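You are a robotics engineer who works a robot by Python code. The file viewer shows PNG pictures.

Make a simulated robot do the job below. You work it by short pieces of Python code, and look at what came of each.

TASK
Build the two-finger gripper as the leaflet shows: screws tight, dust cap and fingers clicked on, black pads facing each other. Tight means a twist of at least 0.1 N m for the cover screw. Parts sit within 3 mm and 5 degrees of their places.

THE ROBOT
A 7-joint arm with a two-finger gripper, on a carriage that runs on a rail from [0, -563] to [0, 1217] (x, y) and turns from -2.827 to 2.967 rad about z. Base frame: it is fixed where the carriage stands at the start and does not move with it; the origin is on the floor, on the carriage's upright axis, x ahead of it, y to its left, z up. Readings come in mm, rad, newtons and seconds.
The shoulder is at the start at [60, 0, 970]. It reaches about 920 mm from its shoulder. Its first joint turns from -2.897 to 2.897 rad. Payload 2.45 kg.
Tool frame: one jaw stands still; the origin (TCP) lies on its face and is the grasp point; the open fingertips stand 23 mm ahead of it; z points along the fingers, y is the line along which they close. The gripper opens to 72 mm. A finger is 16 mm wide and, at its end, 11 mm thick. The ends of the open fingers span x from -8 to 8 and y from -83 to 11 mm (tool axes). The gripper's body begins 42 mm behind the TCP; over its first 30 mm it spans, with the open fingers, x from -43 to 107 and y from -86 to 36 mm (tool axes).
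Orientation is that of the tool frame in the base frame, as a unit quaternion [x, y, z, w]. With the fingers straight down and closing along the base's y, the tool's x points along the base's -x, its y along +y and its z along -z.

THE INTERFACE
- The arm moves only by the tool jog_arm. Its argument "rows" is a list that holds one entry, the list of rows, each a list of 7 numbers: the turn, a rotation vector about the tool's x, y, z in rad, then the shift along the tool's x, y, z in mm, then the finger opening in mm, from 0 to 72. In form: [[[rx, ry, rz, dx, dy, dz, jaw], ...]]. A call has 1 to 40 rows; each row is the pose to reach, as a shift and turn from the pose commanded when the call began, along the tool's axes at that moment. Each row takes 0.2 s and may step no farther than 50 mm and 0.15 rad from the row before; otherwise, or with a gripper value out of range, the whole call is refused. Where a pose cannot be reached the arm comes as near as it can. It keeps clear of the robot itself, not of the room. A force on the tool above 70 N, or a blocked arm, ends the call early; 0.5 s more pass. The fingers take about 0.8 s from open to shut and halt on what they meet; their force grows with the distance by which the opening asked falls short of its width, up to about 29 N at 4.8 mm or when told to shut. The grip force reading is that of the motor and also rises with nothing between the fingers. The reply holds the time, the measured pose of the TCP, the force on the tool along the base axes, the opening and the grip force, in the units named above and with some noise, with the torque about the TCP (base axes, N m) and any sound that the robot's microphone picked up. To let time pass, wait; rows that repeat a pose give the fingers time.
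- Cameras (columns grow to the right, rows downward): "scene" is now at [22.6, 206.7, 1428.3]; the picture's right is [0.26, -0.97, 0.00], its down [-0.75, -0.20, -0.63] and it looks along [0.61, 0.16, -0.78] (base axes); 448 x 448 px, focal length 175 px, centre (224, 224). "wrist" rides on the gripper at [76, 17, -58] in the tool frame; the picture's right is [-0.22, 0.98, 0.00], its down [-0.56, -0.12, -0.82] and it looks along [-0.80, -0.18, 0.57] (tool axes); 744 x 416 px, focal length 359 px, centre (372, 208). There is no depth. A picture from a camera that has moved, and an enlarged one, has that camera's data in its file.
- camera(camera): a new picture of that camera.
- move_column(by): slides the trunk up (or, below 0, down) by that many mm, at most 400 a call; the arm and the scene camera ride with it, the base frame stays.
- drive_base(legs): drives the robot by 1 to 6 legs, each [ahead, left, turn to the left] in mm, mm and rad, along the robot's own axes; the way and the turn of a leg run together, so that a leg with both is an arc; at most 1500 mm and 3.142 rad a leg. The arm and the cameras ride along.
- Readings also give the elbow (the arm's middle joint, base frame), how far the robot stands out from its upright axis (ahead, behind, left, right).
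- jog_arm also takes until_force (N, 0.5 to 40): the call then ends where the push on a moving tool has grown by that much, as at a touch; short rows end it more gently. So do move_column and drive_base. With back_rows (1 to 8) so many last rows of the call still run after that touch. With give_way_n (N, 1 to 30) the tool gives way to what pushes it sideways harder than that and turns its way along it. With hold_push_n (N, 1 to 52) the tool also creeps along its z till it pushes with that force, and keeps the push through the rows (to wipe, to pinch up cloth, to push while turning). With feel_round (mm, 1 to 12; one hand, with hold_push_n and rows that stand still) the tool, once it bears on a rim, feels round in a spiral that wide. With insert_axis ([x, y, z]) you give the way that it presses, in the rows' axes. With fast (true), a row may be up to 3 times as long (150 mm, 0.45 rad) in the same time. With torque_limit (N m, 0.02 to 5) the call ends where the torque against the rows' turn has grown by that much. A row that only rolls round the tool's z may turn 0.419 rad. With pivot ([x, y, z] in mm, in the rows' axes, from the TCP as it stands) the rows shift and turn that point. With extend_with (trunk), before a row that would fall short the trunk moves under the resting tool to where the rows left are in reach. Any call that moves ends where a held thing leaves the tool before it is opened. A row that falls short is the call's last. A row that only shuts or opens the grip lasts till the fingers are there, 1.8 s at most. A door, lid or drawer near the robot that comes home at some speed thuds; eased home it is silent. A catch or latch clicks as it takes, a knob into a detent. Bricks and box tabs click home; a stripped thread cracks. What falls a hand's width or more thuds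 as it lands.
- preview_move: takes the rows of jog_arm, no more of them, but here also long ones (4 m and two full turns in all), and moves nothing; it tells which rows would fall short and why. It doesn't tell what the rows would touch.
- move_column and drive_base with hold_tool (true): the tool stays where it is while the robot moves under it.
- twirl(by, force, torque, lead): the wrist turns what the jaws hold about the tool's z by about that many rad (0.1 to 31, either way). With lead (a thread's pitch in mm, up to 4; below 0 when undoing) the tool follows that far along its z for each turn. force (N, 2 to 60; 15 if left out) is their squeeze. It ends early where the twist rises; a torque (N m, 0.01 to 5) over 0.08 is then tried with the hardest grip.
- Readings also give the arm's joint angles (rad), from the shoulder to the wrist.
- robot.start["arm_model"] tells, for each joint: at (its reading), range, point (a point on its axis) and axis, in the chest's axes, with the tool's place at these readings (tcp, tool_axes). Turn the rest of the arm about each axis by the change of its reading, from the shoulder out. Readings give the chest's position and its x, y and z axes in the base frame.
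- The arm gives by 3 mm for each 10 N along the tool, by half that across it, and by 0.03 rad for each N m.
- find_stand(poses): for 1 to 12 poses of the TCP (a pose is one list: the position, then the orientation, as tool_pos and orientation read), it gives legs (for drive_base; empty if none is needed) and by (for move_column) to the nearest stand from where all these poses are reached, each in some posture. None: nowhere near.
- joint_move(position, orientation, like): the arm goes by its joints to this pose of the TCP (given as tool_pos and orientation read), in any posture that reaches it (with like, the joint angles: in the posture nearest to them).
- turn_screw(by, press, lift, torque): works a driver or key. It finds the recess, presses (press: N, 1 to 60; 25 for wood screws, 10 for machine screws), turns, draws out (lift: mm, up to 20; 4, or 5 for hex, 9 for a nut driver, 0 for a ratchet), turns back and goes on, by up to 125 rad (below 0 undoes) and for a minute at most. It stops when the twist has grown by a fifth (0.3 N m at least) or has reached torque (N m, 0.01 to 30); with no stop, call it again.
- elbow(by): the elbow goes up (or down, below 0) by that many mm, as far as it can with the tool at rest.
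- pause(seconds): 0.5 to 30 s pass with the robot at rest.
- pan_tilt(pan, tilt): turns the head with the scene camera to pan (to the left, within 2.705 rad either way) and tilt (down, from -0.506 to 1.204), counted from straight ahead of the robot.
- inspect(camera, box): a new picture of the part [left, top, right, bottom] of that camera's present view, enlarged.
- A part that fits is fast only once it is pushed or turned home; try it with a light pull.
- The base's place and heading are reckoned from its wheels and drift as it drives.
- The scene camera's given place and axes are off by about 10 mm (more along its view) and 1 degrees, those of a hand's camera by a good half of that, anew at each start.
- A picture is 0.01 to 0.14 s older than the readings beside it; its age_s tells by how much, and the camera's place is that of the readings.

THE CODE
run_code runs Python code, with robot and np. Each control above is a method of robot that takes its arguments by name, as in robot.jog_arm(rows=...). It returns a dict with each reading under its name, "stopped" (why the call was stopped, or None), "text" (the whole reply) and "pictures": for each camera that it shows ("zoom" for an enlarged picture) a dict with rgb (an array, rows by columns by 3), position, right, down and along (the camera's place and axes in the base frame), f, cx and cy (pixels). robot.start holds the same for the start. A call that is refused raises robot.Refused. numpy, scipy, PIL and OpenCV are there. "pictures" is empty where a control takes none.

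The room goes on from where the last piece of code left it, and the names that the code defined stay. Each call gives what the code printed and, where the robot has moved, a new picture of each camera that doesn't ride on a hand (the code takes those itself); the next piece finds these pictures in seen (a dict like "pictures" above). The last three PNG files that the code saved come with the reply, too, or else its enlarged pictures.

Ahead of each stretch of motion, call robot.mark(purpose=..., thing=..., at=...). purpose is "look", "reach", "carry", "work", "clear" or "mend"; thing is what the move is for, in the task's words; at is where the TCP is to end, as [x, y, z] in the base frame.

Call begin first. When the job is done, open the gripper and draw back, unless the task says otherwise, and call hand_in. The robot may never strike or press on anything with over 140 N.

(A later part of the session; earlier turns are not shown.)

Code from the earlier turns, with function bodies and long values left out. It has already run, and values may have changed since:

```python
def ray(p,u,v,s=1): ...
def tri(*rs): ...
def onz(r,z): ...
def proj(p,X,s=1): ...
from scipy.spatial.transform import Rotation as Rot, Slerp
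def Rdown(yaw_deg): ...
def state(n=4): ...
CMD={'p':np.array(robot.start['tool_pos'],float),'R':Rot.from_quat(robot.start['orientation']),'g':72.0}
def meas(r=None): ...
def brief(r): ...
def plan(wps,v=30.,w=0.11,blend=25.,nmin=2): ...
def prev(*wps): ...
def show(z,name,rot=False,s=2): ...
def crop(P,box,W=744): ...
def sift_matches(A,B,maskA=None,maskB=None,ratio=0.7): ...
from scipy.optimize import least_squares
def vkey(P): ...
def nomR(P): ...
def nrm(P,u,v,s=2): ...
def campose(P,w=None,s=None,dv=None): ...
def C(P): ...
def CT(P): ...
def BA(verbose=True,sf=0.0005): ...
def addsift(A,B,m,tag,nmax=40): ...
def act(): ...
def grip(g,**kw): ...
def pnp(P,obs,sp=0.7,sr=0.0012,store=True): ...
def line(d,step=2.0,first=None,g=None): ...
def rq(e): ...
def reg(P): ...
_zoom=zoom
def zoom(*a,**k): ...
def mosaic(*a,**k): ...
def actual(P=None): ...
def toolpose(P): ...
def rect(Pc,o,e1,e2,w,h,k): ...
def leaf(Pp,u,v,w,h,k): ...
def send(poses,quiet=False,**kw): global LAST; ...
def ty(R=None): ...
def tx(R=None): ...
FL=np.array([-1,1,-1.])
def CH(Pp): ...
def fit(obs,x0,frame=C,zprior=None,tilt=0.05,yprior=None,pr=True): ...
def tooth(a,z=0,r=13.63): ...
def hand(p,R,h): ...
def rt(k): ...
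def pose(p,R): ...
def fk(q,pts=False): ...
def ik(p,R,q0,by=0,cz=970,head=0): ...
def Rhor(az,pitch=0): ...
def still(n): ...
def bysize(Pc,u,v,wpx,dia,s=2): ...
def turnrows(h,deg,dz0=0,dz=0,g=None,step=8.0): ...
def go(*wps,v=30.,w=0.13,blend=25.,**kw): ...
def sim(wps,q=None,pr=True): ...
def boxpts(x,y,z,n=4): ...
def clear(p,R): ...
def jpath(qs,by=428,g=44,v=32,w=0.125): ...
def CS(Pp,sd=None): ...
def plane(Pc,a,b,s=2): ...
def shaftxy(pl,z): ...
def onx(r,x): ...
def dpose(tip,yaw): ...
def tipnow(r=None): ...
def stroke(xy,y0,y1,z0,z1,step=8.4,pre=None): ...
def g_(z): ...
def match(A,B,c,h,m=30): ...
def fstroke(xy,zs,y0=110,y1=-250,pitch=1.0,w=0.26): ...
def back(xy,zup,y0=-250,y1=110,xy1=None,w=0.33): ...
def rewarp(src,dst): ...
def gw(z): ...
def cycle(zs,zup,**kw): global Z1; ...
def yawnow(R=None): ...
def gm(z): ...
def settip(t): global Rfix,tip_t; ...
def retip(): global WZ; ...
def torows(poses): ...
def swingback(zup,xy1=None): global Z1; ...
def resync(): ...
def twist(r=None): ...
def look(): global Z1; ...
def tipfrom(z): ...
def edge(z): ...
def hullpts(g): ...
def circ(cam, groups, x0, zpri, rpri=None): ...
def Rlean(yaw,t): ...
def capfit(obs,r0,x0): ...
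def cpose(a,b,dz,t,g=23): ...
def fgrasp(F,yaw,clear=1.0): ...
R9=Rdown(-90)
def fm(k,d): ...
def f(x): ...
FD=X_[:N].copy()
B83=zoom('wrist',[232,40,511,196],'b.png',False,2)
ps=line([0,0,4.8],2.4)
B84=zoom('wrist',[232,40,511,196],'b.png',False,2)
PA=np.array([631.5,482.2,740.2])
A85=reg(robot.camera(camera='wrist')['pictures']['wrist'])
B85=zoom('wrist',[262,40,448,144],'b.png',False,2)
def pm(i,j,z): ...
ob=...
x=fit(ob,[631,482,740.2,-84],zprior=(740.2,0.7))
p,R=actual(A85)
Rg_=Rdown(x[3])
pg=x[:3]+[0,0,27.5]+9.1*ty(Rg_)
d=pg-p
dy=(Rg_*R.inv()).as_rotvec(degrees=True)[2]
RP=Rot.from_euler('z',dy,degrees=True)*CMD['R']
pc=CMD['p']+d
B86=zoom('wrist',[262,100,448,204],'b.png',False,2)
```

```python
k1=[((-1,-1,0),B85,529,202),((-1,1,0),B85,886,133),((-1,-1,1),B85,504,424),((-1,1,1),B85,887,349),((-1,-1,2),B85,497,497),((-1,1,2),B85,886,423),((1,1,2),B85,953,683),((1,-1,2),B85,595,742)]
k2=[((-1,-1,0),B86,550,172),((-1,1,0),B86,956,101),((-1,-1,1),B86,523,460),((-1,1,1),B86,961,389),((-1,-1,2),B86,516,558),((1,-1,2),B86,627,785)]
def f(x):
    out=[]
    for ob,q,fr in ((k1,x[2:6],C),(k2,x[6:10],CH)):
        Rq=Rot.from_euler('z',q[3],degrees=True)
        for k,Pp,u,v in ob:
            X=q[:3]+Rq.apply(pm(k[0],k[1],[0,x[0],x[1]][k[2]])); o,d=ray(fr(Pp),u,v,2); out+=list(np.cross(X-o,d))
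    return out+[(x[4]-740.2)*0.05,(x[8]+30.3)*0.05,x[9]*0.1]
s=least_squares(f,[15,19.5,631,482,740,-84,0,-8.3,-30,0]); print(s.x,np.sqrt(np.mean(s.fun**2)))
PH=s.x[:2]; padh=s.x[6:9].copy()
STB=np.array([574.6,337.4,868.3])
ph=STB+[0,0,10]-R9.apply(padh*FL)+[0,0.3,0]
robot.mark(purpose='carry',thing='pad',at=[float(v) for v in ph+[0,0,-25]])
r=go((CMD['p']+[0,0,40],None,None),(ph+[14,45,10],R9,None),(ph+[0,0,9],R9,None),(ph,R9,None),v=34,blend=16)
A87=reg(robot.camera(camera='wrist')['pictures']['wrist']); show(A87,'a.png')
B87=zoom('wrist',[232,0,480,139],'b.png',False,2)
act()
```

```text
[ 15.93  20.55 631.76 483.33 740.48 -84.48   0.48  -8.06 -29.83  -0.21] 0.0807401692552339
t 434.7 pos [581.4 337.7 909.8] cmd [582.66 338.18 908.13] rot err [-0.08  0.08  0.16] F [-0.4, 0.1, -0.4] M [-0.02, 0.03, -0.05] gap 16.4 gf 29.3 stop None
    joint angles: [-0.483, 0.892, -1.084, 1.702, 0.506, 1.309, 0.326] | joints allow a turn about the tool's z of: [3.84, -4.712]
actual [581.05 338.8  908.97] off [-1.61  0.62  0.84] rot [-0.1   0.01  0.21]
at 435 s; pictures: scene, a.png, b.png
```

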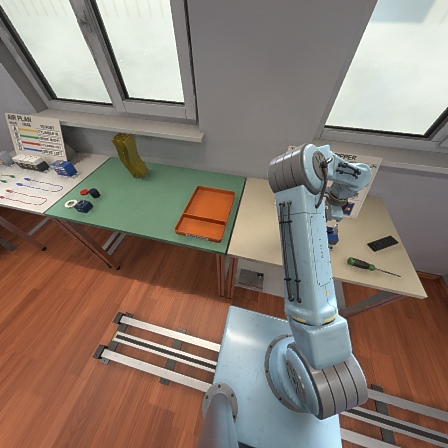

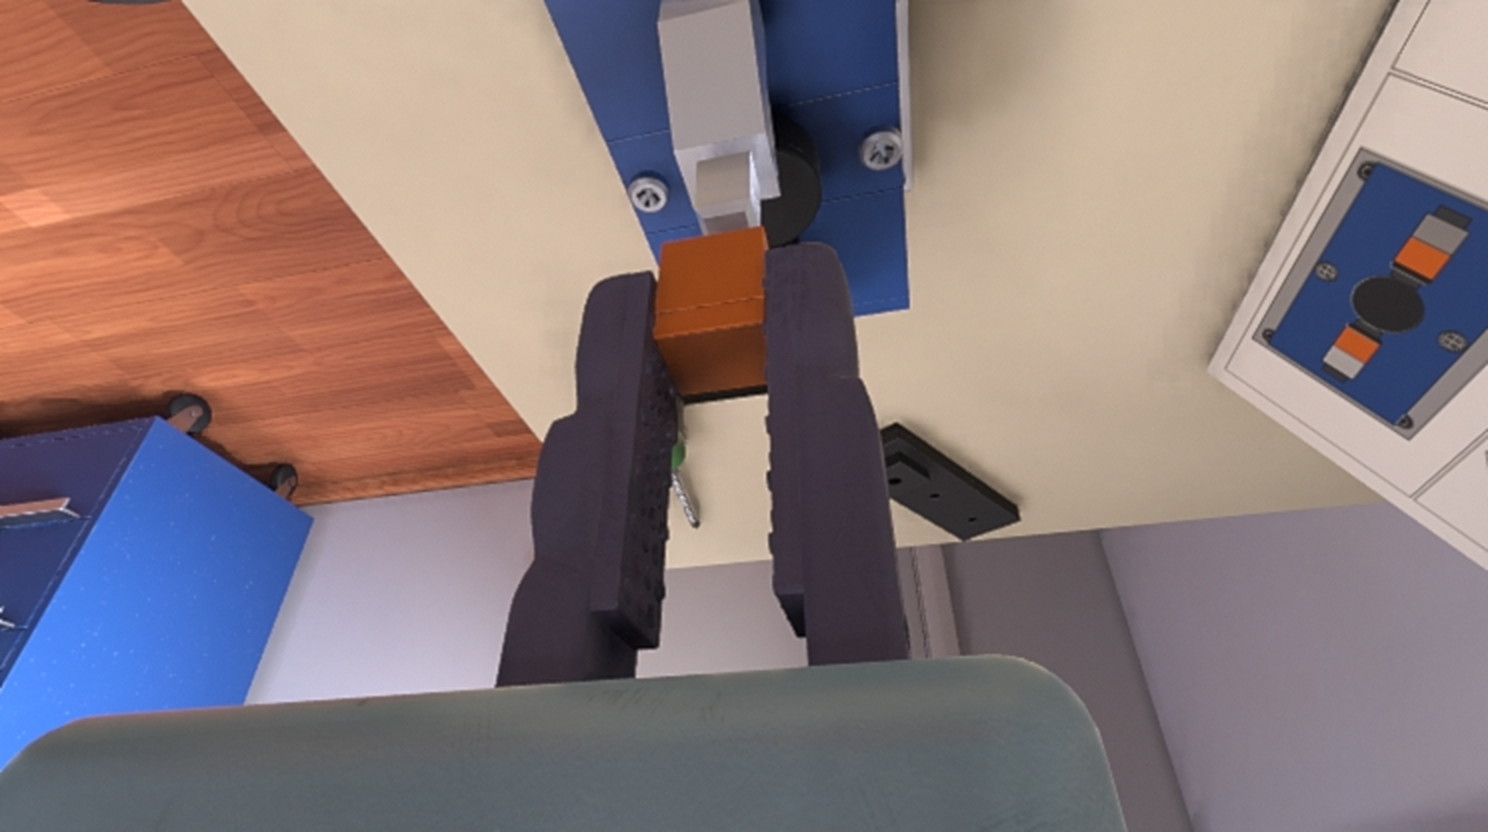

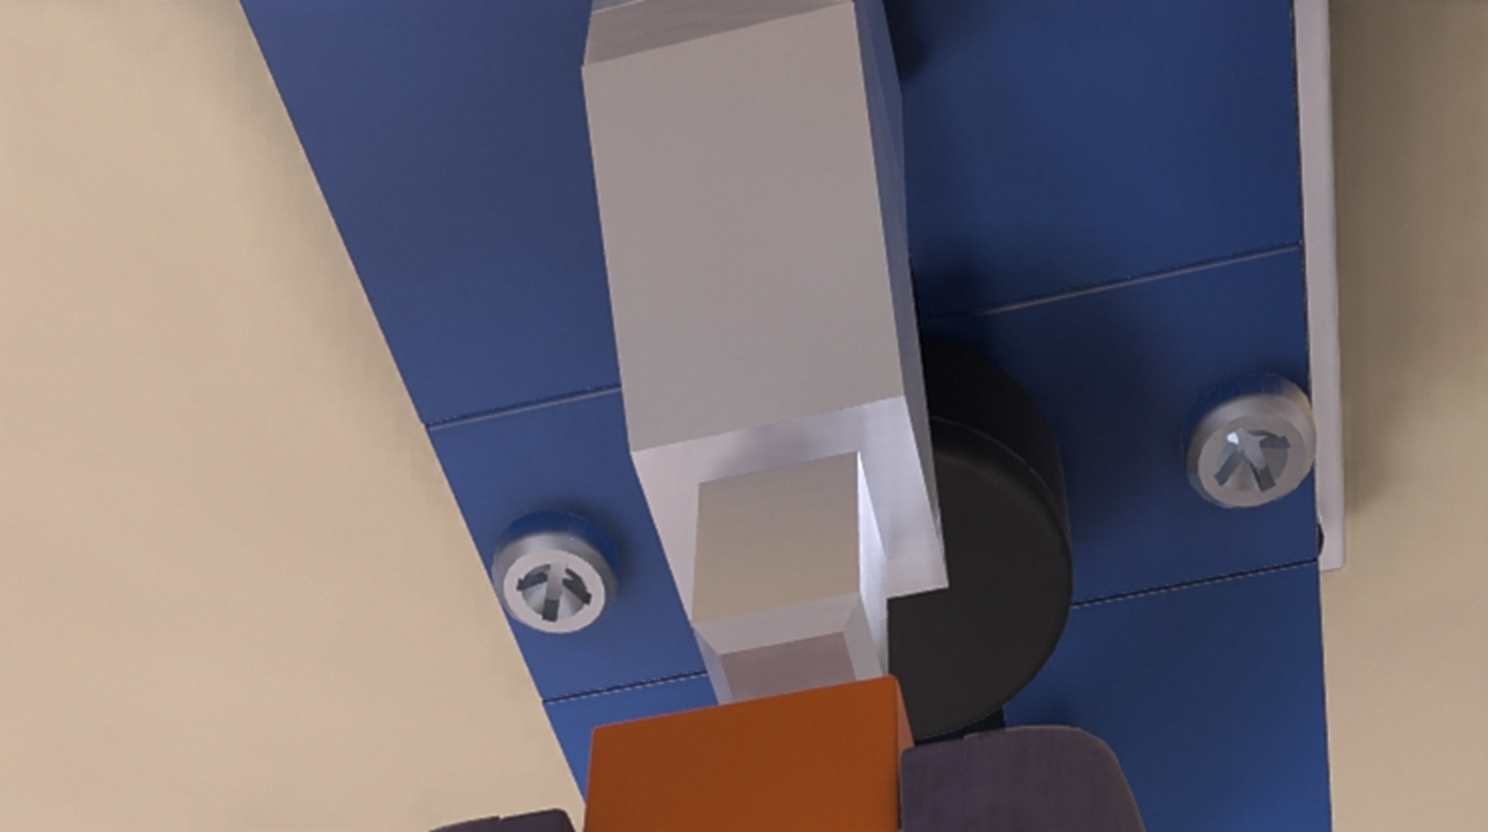

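```python
p,R=actual(A87)
ob=[(fm(k,FD),B87,u,v) for k,u,v in [(('k',-1,-1),582,68),(('k',-1,1),853,0),(('s',-1,-1),631,452),(('s',-1,1),903,396),(('s',1,1),948,586),(('u',-1,-1),699,484),(('u',-1,1),859,452),(('c',-1,-1),691,626),(('c',-1,1),860,594),(('t',-1,-1),718,655),(('t',-1,1),844,632)]]
x=fit(ob,[575,349,811.5,-90],zprior=(811.7,1.0),tilt=0.5)
Rx=Rot.from_euler('zxy',x[3:],degrees=True); top=x[:3]+Rx.apply([FD[11],0,FD[9]]); print('stud top',top,'pad',hand(p,R,padh),top-hand(p,R,padh))
q=np.array([onz(ray(C(B87),u,v,2),809.7) for u,v in [(424,425),(1302,243),(542,701),(1318,561)]]); print(q)
print([onz(ray(C(B87),u,v,2),814.6) for u,v in [(555,591),(1250,462)]])
print(proj(CH(B87),padh+pm(-1,-1,0),2),proj(CH(B87),padh+pm(-1,1,0),2))
```

```text
fit [573.91 351.   813.42 -89.36   0.12   0.02] sd [0.16 0.2  0.37 0.33 0.3  0.23] res [0.87 1.26 0.42 0.8  0.15 0.68 0.91 0.59 0.37 0.57 0.68]
stud top [574.06 338.97 870.13] pad [572.99 338.23 879.14] [ 1.07  0.73 -9.  ]
[[538.06 322.73 809.7 ]
 [610.29 323.04 809.7 ]
 [538.19 292.69 809.7 ]
 [610.44 292.91 809.7 ]]
[array([544.95, 307.95, 814.6 ]), array([604.83, 307.87, 814.6 ])]
[593.36 727.36] [894.1  673.83]
at 435 s; pictures: none, as the robot has not moved
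```

```python
z0=CMD['p'][2]
robot.mark(purpose='work',thing='pad',at=[float(v) for v in CMD['p']+[1.0,0.45,-25]])
Rn=Rot.from_euler('z',0.5,degrees=True)*CMD['R']
ps=[(p_,Rn,g_) for p_,_,g_ in line([0,0,-22],2.7,first=[1.0,0.5,-4.0])]
r=send(ps,until_force=9)
print('down',z0-CMD['p'][2])
B88=zoom('wrist',[232,50,511,206],'b.png',False,2); p,R=act(); print(hand(p,R,padh))
```

```text
t 436.9 pos [582.  337.5 886.7] cmd [583.66 338.68 882.13] rot err [-0.08  0.08 -0.01] F [0.2, 0.6, 7.8] M [0.04, 0.08, -0.02] gap 16.4 gf 28.9 stop None
    joint angles: [-0.468, 0.927, -1.052, 1.71, 0.559, 1.265, 0.314] | joints allow a turn about the tool's z of: [3.84, -4.712]
down 26.0
actual [583.07 338.07 885.2 ] off [-0.59 -0.62  3.07] rot [-0.03  0.06  0.04]
[574.98 337.49 855.38]
at 437 s; pictures: scene, b.png
```

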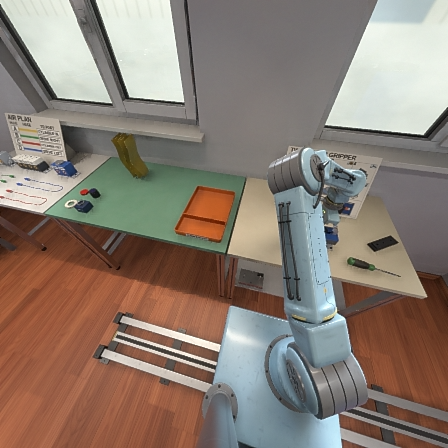

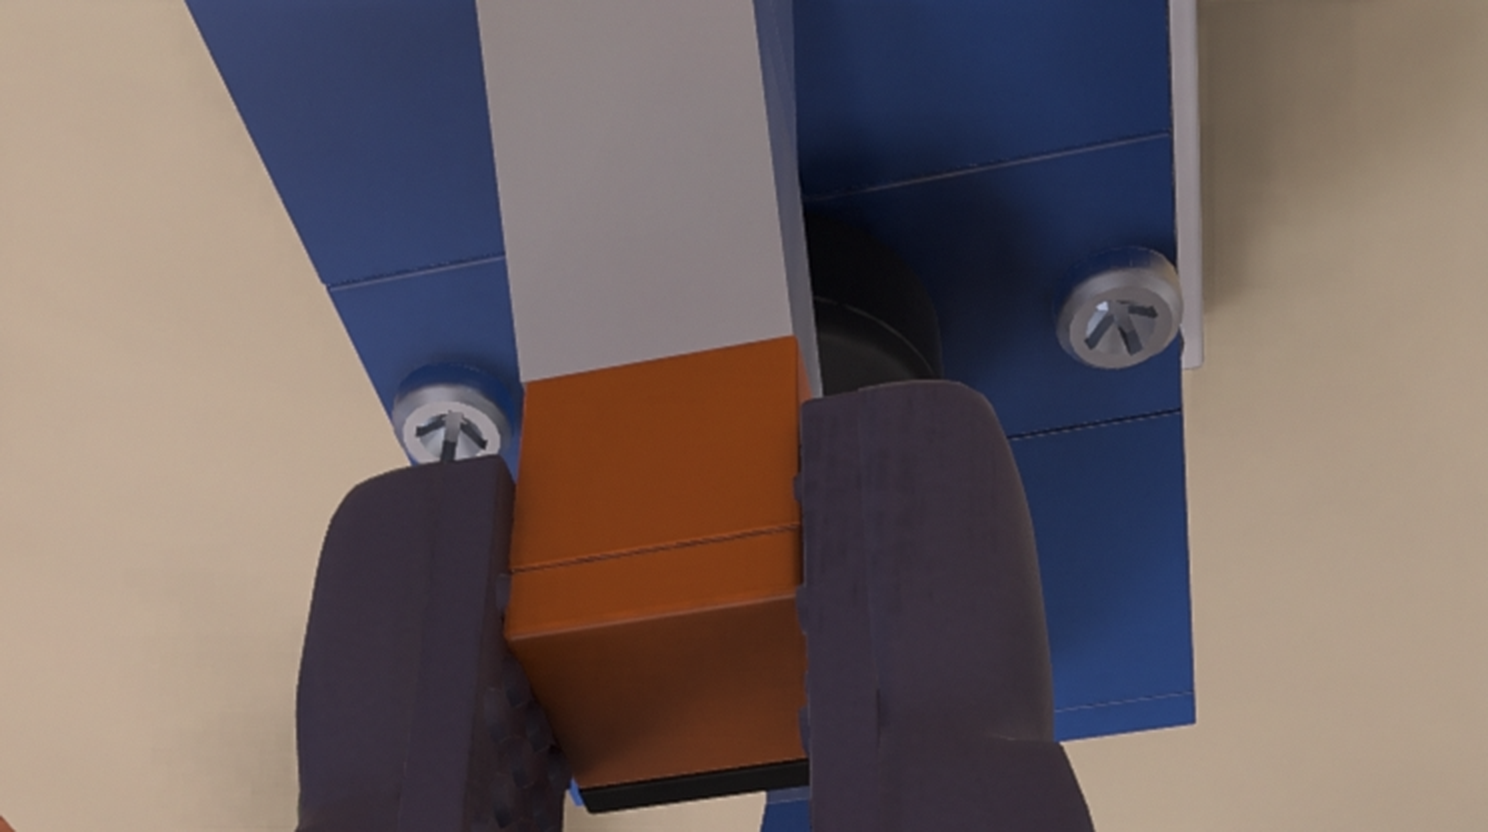

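```python
ps=line([0,0,-3],1.5); r=send(ps+ps[-1:])
B89=zoom('wrist',[232,50,511,206],None,False,2)
print(match(gw(B88),gw(B89),(1120,310),(60,50)),match(gw(B88),gw(B89),(650,360),(150,40)),match(gw(B88),gw(B89),(640,580),(100,60)))
B90=zoom('wrist',[295,85,419,154],'b.png',False,2)
```

```text
t 437.6 pos [582.2 337.5 886.7] cmd [583.66 338.68 879.13] rot err [-0.08  0.08 -0.01] F [-3.0, 1.9, 14.8] M [0.07, 0.24, 0.01] gap 16.4 gf 29.0 stop None
    joint angles: [-0.468, 0.929, -1.051, 1.709, 0.555, 1.267, 0.316] | joints allow a turn about the tool's z of: [3.84, -4.712]
(array([0.17, 0.25]), np.float32(0.99686944)) (array([-0.11,  0.06]), np.float32(0.999793)) (array([0.11, 0.03]), np.float32(0.9980362))
at 438 s; pictures: scene, b.png
```

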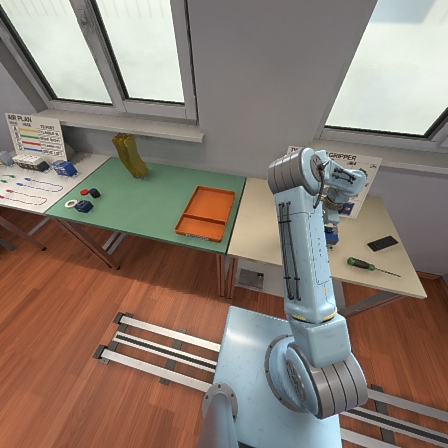

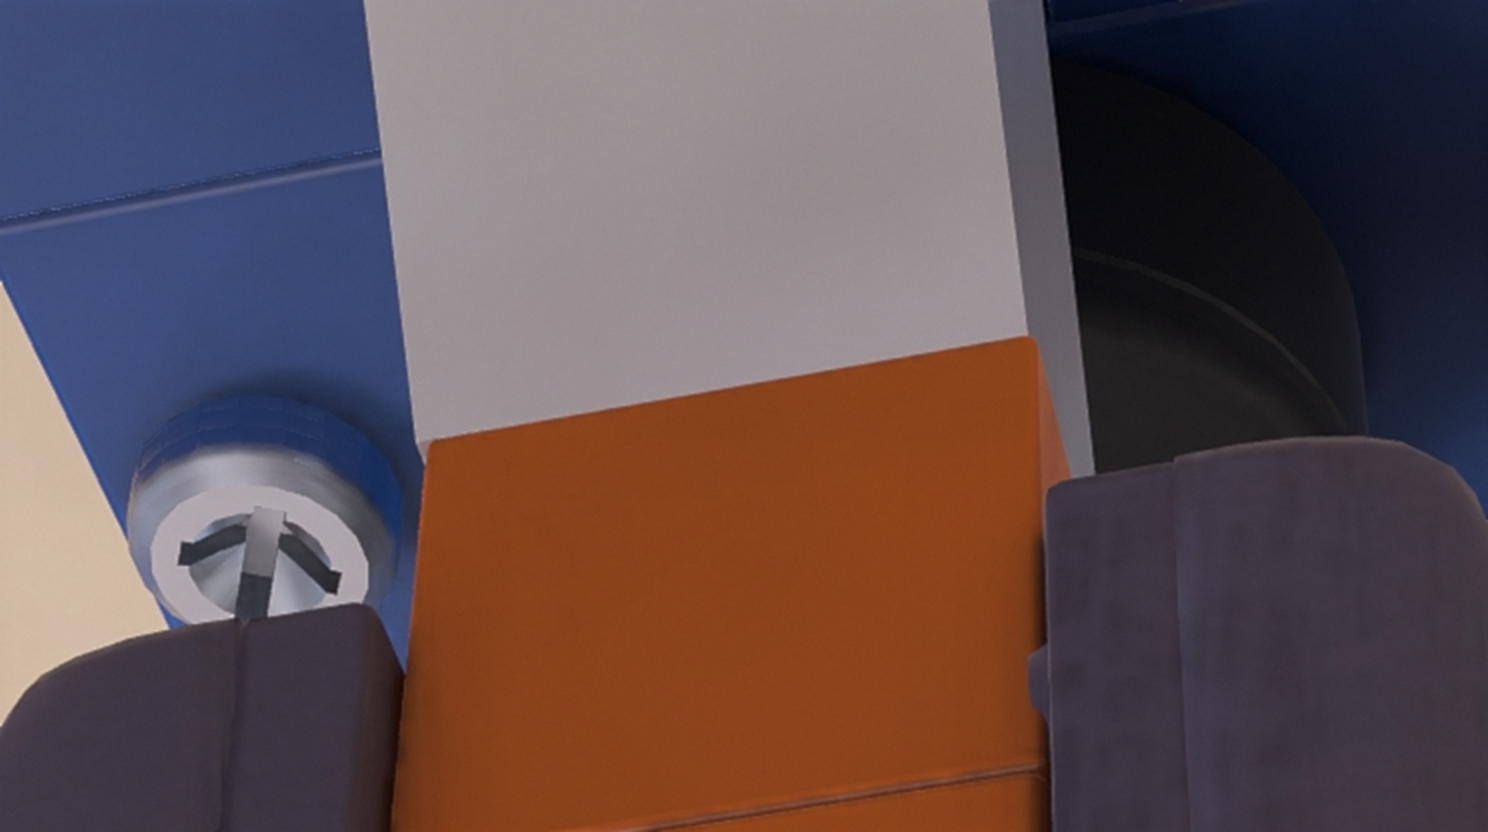

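```python
ps=line([0,0,9.3],3.2); r=send(ps+ps[-1:]*2)
B91=zoom('wrist',[232,50,511,206],None,False,2)
print(match(gw(B88),gw(B91),(1120,310),(60,50)),match(gw(B88),gw(B91),(640,580),(100,60)))
B92=zoom('wrist',[295,85,419,154],'b.png',False,2)
```

```text
t 438.7 pos [583.2 338.2 888.5] cmd [583.66 338.68 888.43] rot err [-0.16 -0.    0.15] F [-0.2, 0.0, -0.1] M [0.03, -0.02, 0.0] gap 16.4 gf 28.8 stop None
    mean force: [0.37, 0.14, -0.36] | joint angles: [-0.471, 0.92, -1.054, 1.712, 0.55, 1.267, 0.318] | joints allow a turn about the tool's z of: [3.84, -4.712]
(array([ -2.65, -18.76]), np.float32(0.98160297)) (array([0.26, 0.04]), np.float32(0.99755645))
at 439 s; pictures: scene, b.png
```

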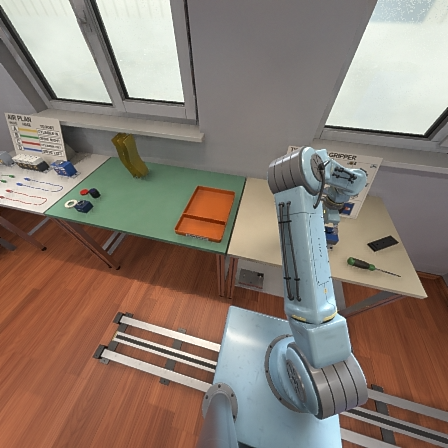

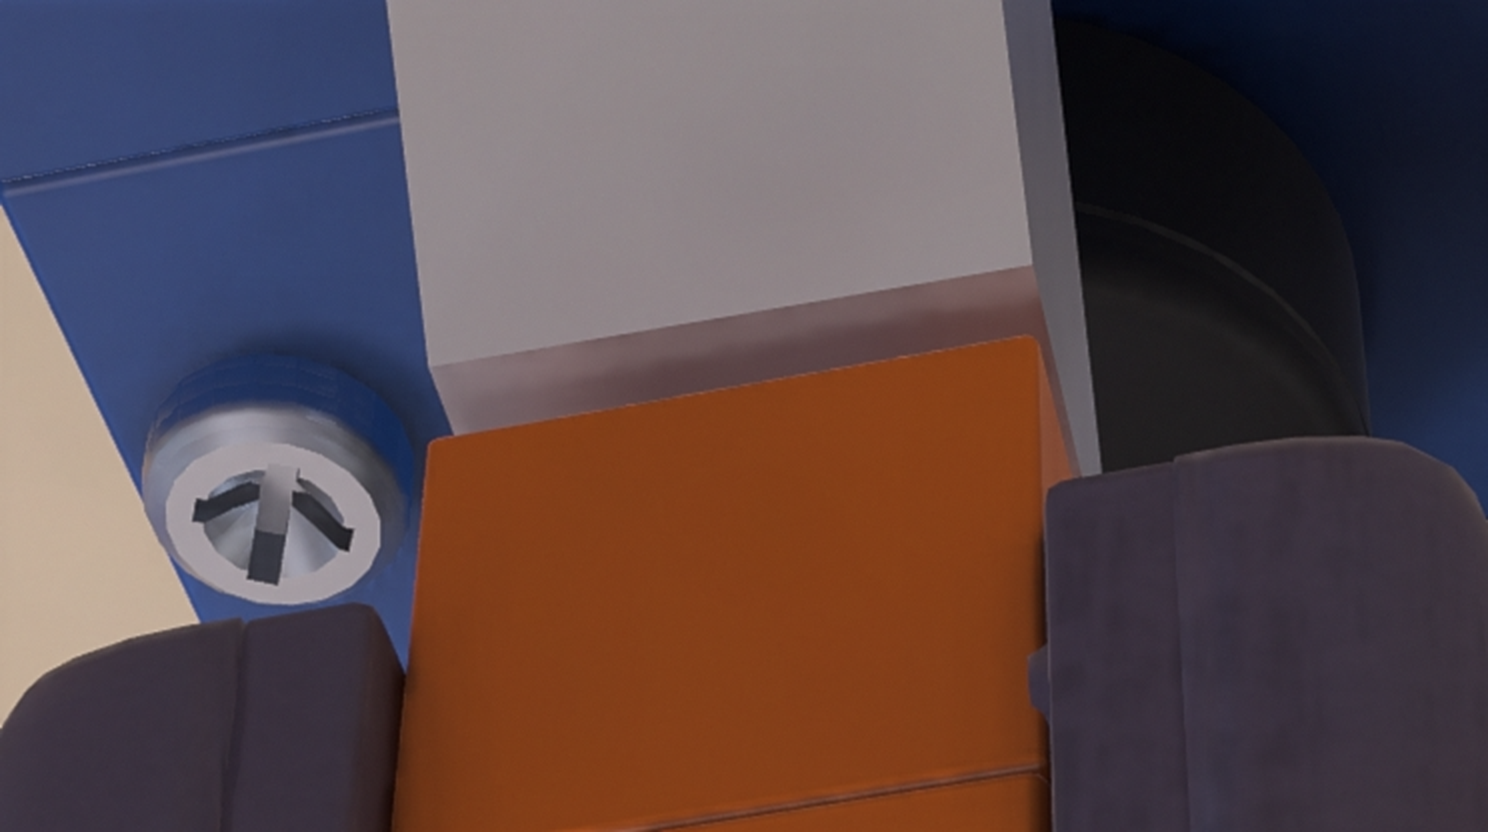

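```python
pn=CMD['p'].copy()
ps=[(np.array([pn[0],pn[1],z]),CMD['R'],12) for z in (894,901,904,903,899,895,891,887.5,884.5,881.5,878.5,876,876)]
r=send(ps)
B92=zoom('wrist',[295,85,419,154],'b.png',False,2)
```

```text
t 441.4 pos [583.6 338.2 882.9] cmd [583.66 338.68 876.  ] rot err [ 0.08 -0.24  0.15] F [-0.3, 1.9, 20.4] M [0.08, 0.1, -0.01] gap 16.4 gf 28.8 stop None
    joint angles: [-0.464, 0.923, -1.042, 1.712, 0.559, 1.253, 0.321] | joints allow a turn about the tool's z of: [3.84, -4.712]
at 441 s; pictures: scene, b.png
```

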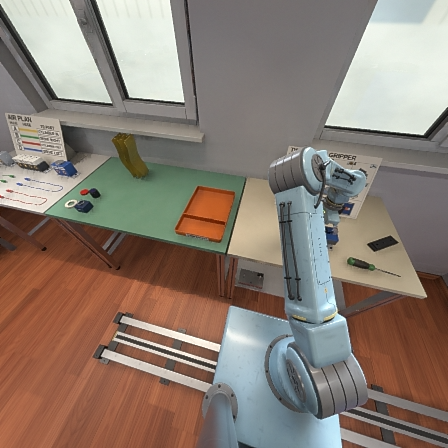

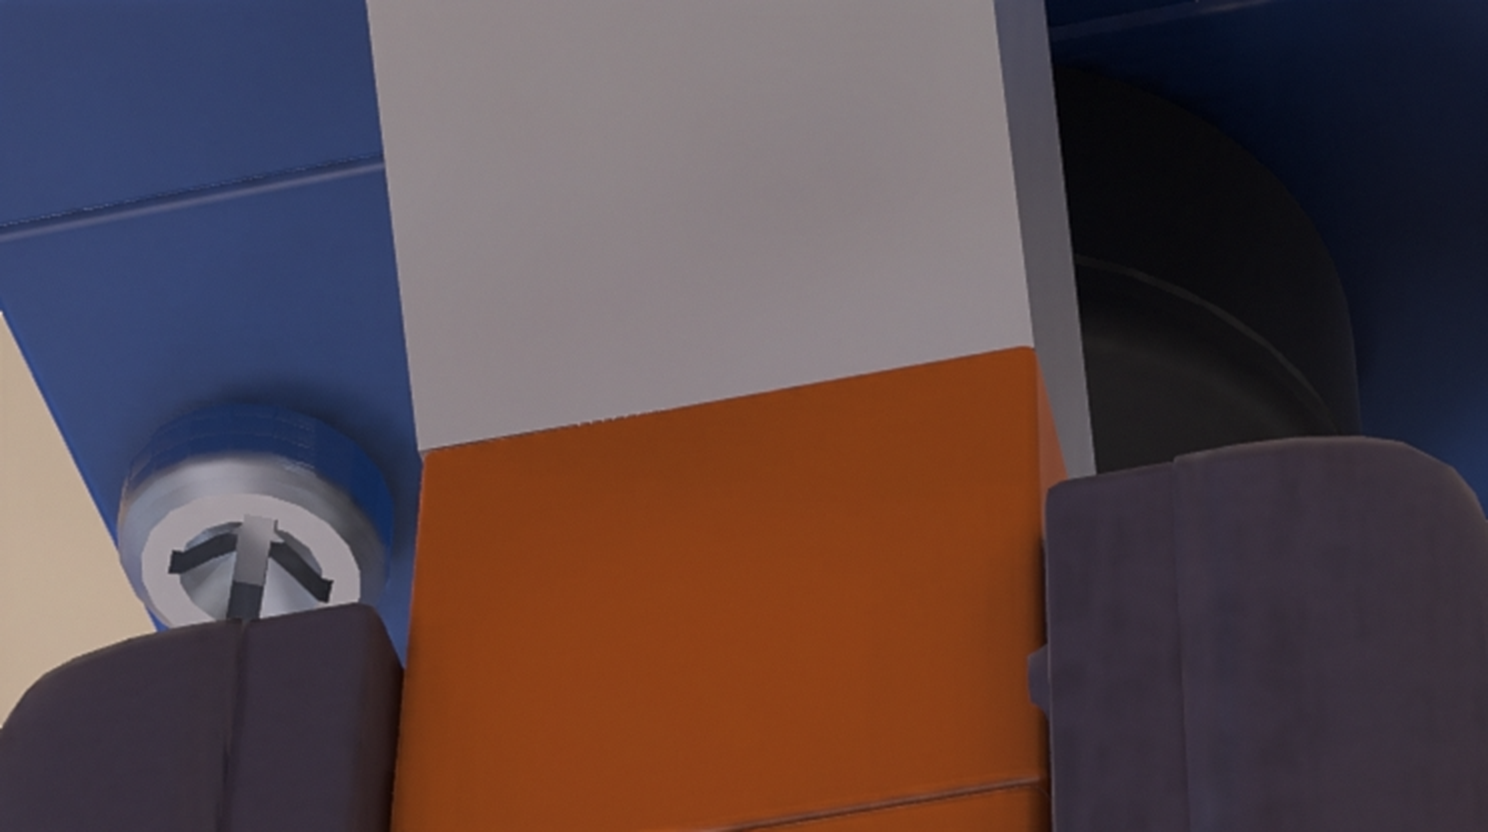

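```python
robot.mark(purpose='clear',thing='pad',at=[586,372,905])
p0=CMD['p'].copy()
r=send([(p0+[0,0,6.5],CMD['R'],12),(p0+[0.1,0,7],CMD['R'],21),(p0+[0.3,0,7],CMD['R'],28)])
RQ=Rlean(-149.4,-9); PB_=np.array([485.9,375.0,740.2])
pg=PB_+[0,0,13.5]-RQ.apply([0,-9.1,16.0])
print(pg); print((pg+RQ.apply(hullpts(28))).round(1))
wq=[(CMD['p']+[2.2,0,3],None,28),(CMD['p']+[2.5,18,24],None,28),([545,385,900],Rlean(-115,-4),28),(pg+2*ty(RQ)+[0,0,85],RQ,28),(pg+2*ty(RQ)+[0,0,32],RQ,28)]
OB=np.array([[x,y,z] for x in (566,584) for y,z in ((325,875),(346,875),(358,835),(272,869),(281,869))]+[[539,369,810],[539,340,810],[570,369,810],[611,369,810]],float)
def clear(p,R,g):
    q=R.inv().apply(OB-p); out=[]
    for lo,hi in (([-43,-86,-140],[107,36,-42]),([-8,0,-42],[8,17,23]),([-8,-g-17,-42],[8,-g,23])):
        out.append(np.linalg.norm(np.maximum(0,np.maximum(lo-q,q-hi)),axis=1).min())
    return np.round(out,1)
for p,R,g in plan(wq+[(pg,RQ,28)],30,0.14,8): print(p.round(),clear(p,R,g))
prev(*wq,(pg,RQ,28))
B93=zoom('wrist',[232,50,511,206],'b.png',False,2)
```

```text
t 442.5 pos [582.4 337.4 882.5] cmd [583.96 338.68 883.  ] rot err [ 0.08 -0.24 -0.01] F [-0.8, 0.8, -0.3] M [0.01, 0.02, 0.01] gap 28.4 gf 0.1 stop None
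    joint angles: [-0.464, 0.922, -1.04, 1.717, 0.564, 1.246, 0.319] | joints allow a turn about the tool's z of: [3.84, -4.712]
[488.38 365.89 769.5 ]
[[402.4 415.  804.3]
 [398.3 412.6 833.9]
 [464.5 309.9 804.3]
 [460.5 307.6 833.9]
 [529.9 490.4 827.7]
 [525.9 488.  857.4]
 [592.  385.4 827.7]
 [588.  383.  857.4]
 [490.3 354.2 745.5]
 [484.7 363.7 745.5]
 [470.4 387.8 745.5]
 [464.8 397.3 745.5]
 [503.9 362.3 748. ]
 [498.3 371.7 748. ]
 [484.  395.8 748. ]
 [478.4 405.3 748. ]
 [487.5 345.6 788. ]
 [456.  399.  788. ]
 [501.1 353.7 790.5]
 [469.6 407.1 790.5]]
[586. 341. 889.] [55.6  1.8  8.2]
[586. 354. 904.] [71.   6.3 10. ]
[575. 364. 905.] [71.4 11.9 24.6]
[563. 373. 903.] [68.4 17.4 41.5]
[551. 381. 901.] [65.4 22.9 58.6]
[539. 383. 895.] [60.6 27.5 70.6]
[526. 378. 885.] [53.9 33.9 67.1]
[514. 373. 875.] [48.5 38.5 64.9]
[502. 369. 865.] [43.  38.2 63.2]
[491. 365. 853.] [34.8 39.4 62.8]
[489. 364. 827.] [18.9 34.3 59.7]
[489. 364. 798.] [17.5 37.8 62.6]
[489. 366. 777.] [ 9.9 41.  65.7]
[488. 366. 770.] [ 9.1 42.1 66.7]
every row is in reach
at 443 s; pictures: scene, b.png
```

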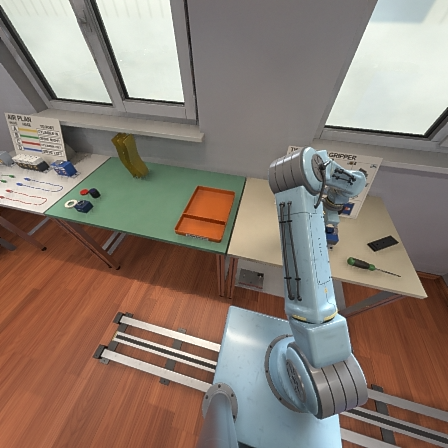

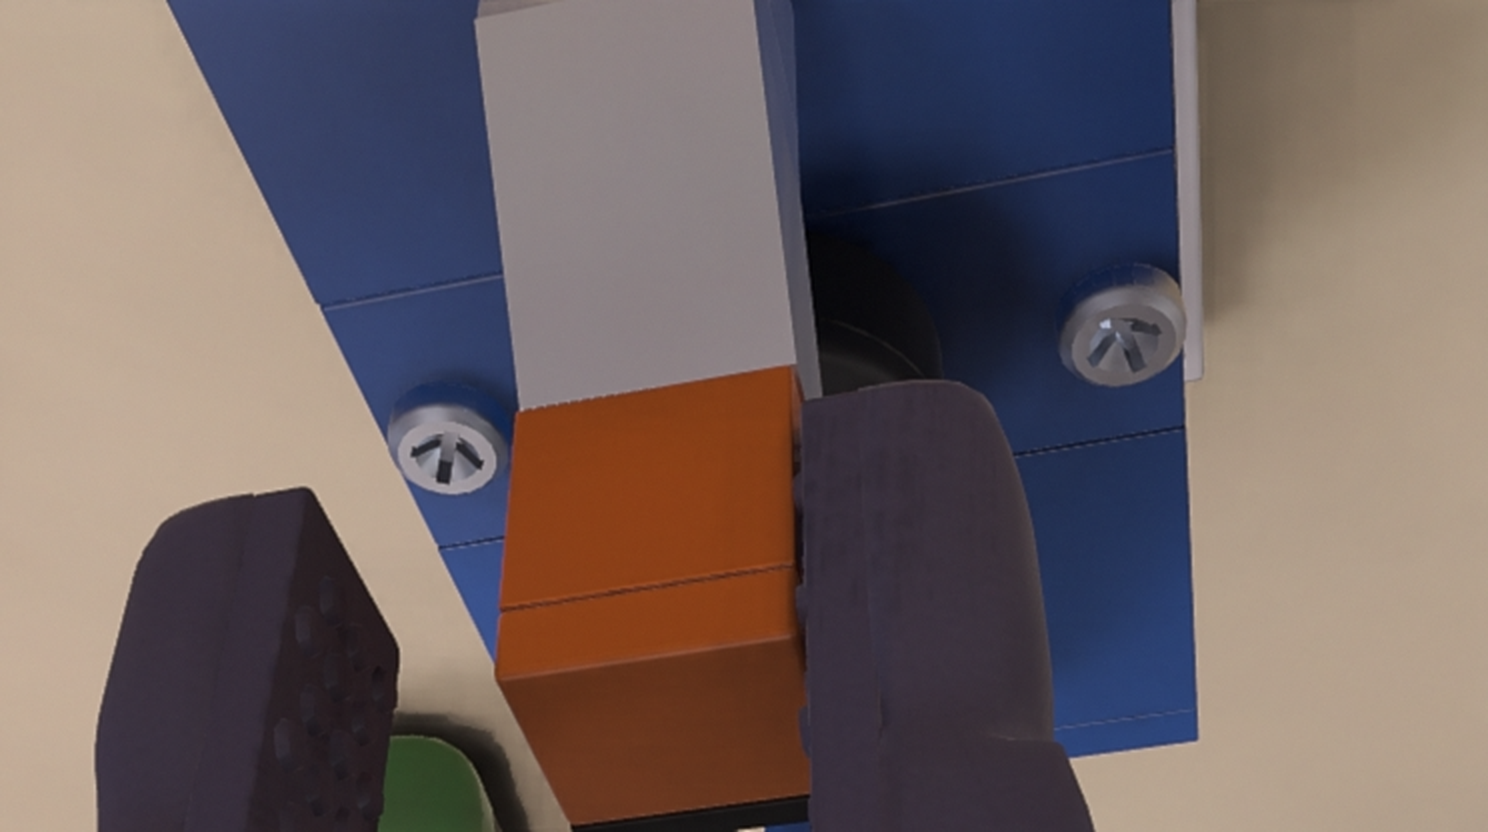

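```python
robot.mark(purpose='reach',thing='pad',at=[float(v) for v in pg])
ps=plan(wq,30,0.14,8)
r=send([(CMD['p']+[2.6,0,0.5],CMD['R'],28)]+[(ps[0][0]+[0.8,0,0],*ps[0][1:])]+ps[1:])
A94=reg(robot.camera(camera='wrist')['pictures']['wrist']); show(A94,'a.png')
B94=zoom('wrist',[262,50,448,154],'b.png',False,2)
S22=_zoom('scene',[275,190,355,270],'c.png',False,2)
act()
```

```text
t 445.7 pos [488.4 364.2 800.7] cmd [489.4  364.17 801.5 ] rot err [-0.16 -0.21  0.21] F [0.5, -0.1, 0.0] M [0.03, 0.01, 0.01] gap 28.4 gf 0.1 stop None
    joint angles: [-0.634, 1.089, -1.189, 2.18, 1.169, 1.25, 0.78] | joints allow a turn about the tool's z of: [2.443, -6.283]
actual [489.53 365.41 800.19] off [ 0.13  1.24 -1.31] rot [-0.2  -0.23  0.26]
at 446 s; pictures: scene, a.png, b.png, c.png
```

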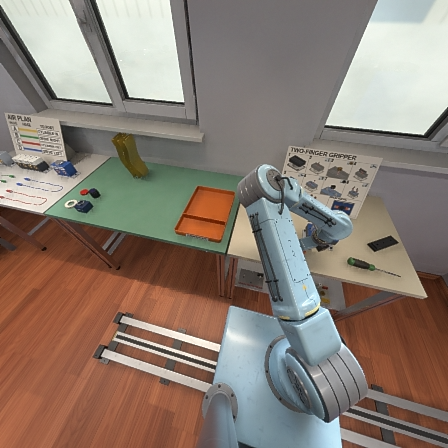

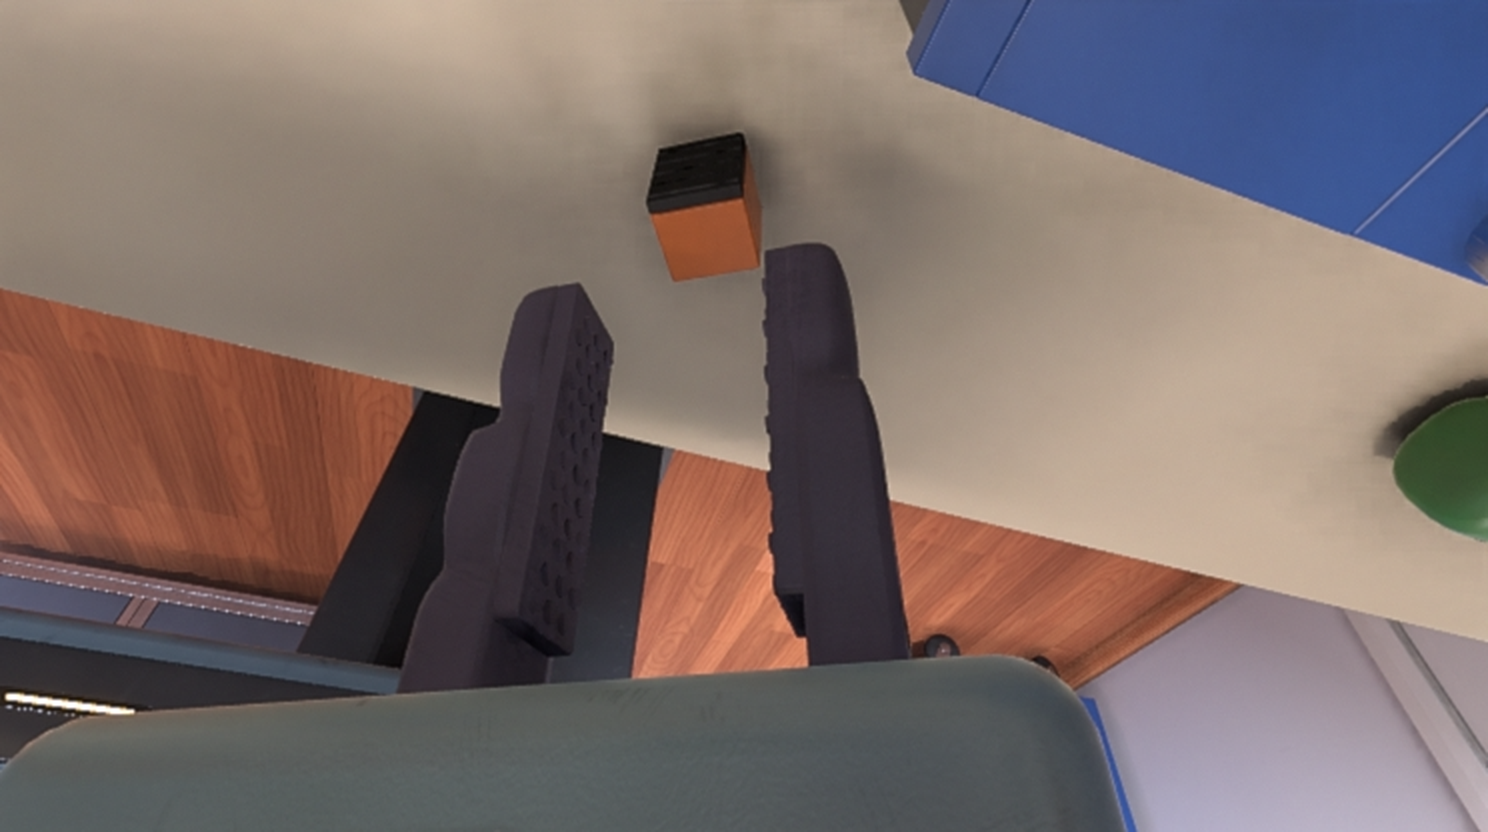

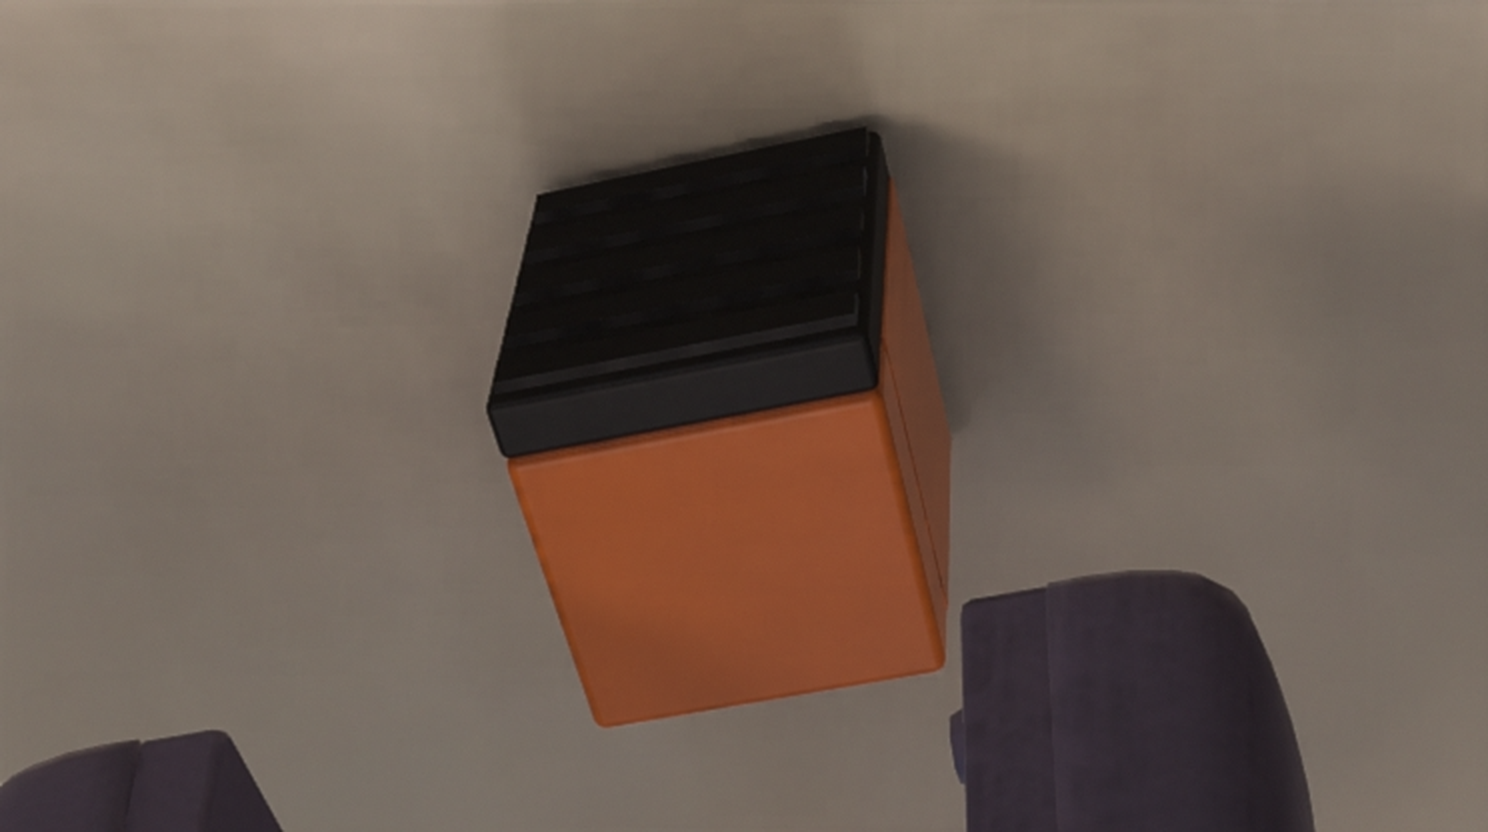

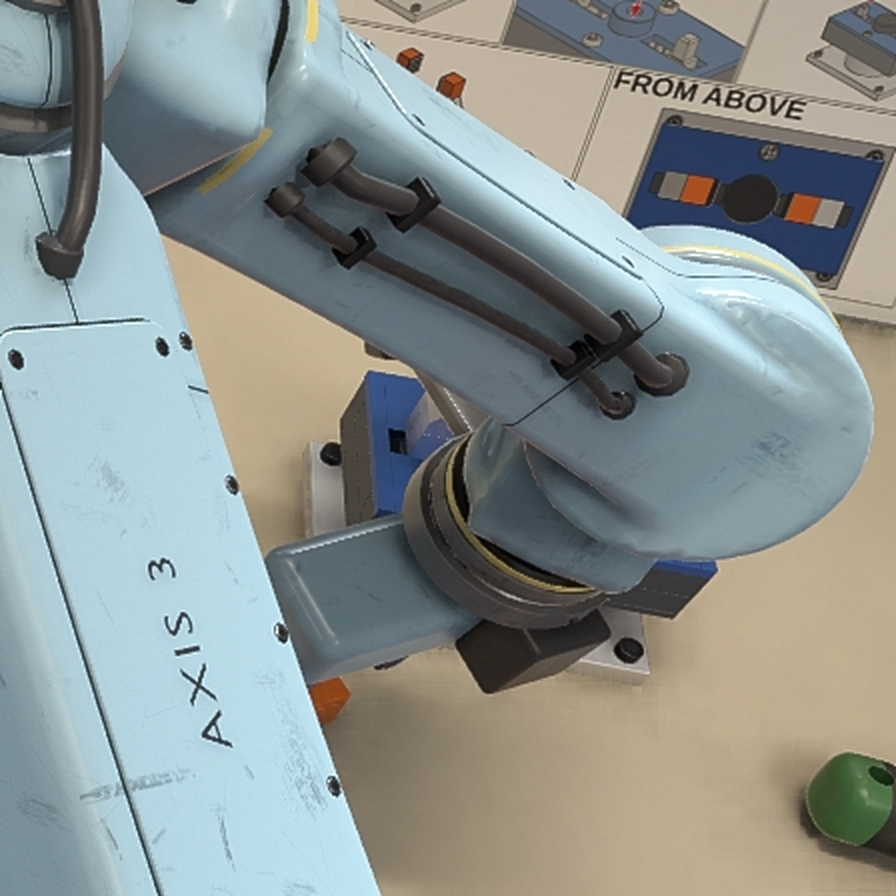

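```python
H=PH[1]
ob=[(pm(1,1,H),B94,507,462),(pm(1,-1,H),B94,878,393),(pm(-1,-1,H),B94,945,669),(pm(-1,1,H),B94,597,729),(pm(-1,-1,0),B94,952,432)]
x=fit(ob,[486,375,740.2,30.6],zprior=(740.2,0.7)); p,R=actual(A94)
Rg_=Rlean(x[3]-180,-9); pg=x[:3]+[0,0,13.5]-Rg_.apply([0,-9.1,16.0]); d=pg-p; dy=(Rg_*R.inv()).as_rotvec(degrees=True)[2]; print(d,dy)
assert np.linalg.norm(d[:2])<7 and abs(dy)<4 and abs(x[2]-740.2)<2.5
RQ=Rot.from_euler('z',dy,degrees=True)*CMD['R']; pc=CMD['p']+d
r=go((pc+[0,0,16]+0.7*ty(RQ),RQ,28),(pc,RQ,28),v=6,blend=8,until_force=3)
if not r['stopped']: r=grip(12)
B95=zoom('wrist',[262,100,448,204],'b.png',False,2)
act()
```

```text
fit [486.69 377.02 739.86  31.2    0.01  -0.03] sd [0.29 0.08 0.48 0.33 0.05 0.05] res [1.49 2.51 0.61 1.67 3.36]
[ -0.26   2.53 -31.03] 0.3436356003018924
t 447.6 pos [488.9 366.8 770. ] cmd [489.13 366.7  770.47] rot err [-0.16 -0.21 -0.13] F [0.6, -0.2, -0.4] M [-0.02, 0.02, 0.01] gap 28.4 gf 0.1 stop None
    joint angles: [-0.616, 1.148, -1.133, 2.18, 1.262, 1.236, 0.742] | joints allow a turn about the tool's z of: [2.443, -6.283]
t 448.8 pos [488.9 366.8 770. ] cmd [489.13 366.7  770.47] rot err [-0.16 -0.21 -0.13] F [0.0, -0.7, 0.3] M [0.03, 0.01, 0.03] gap 16.2 gf 29.0 stop None
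    mean force: [-0.03, -0.01, -0.09] | joint angles: [-0.616, 1.148, -1.133, 2.18, 1.262, 1.236, 0.742] | joints allow a turn about the tool's z of: [2.443, -6.283]
actual [489.72 367.73 770.05] off [ 0.58  1.03 -0.43] rot [-0.15 -0.21 -0.05]
at 449 s; pictures: scene, b.png
```

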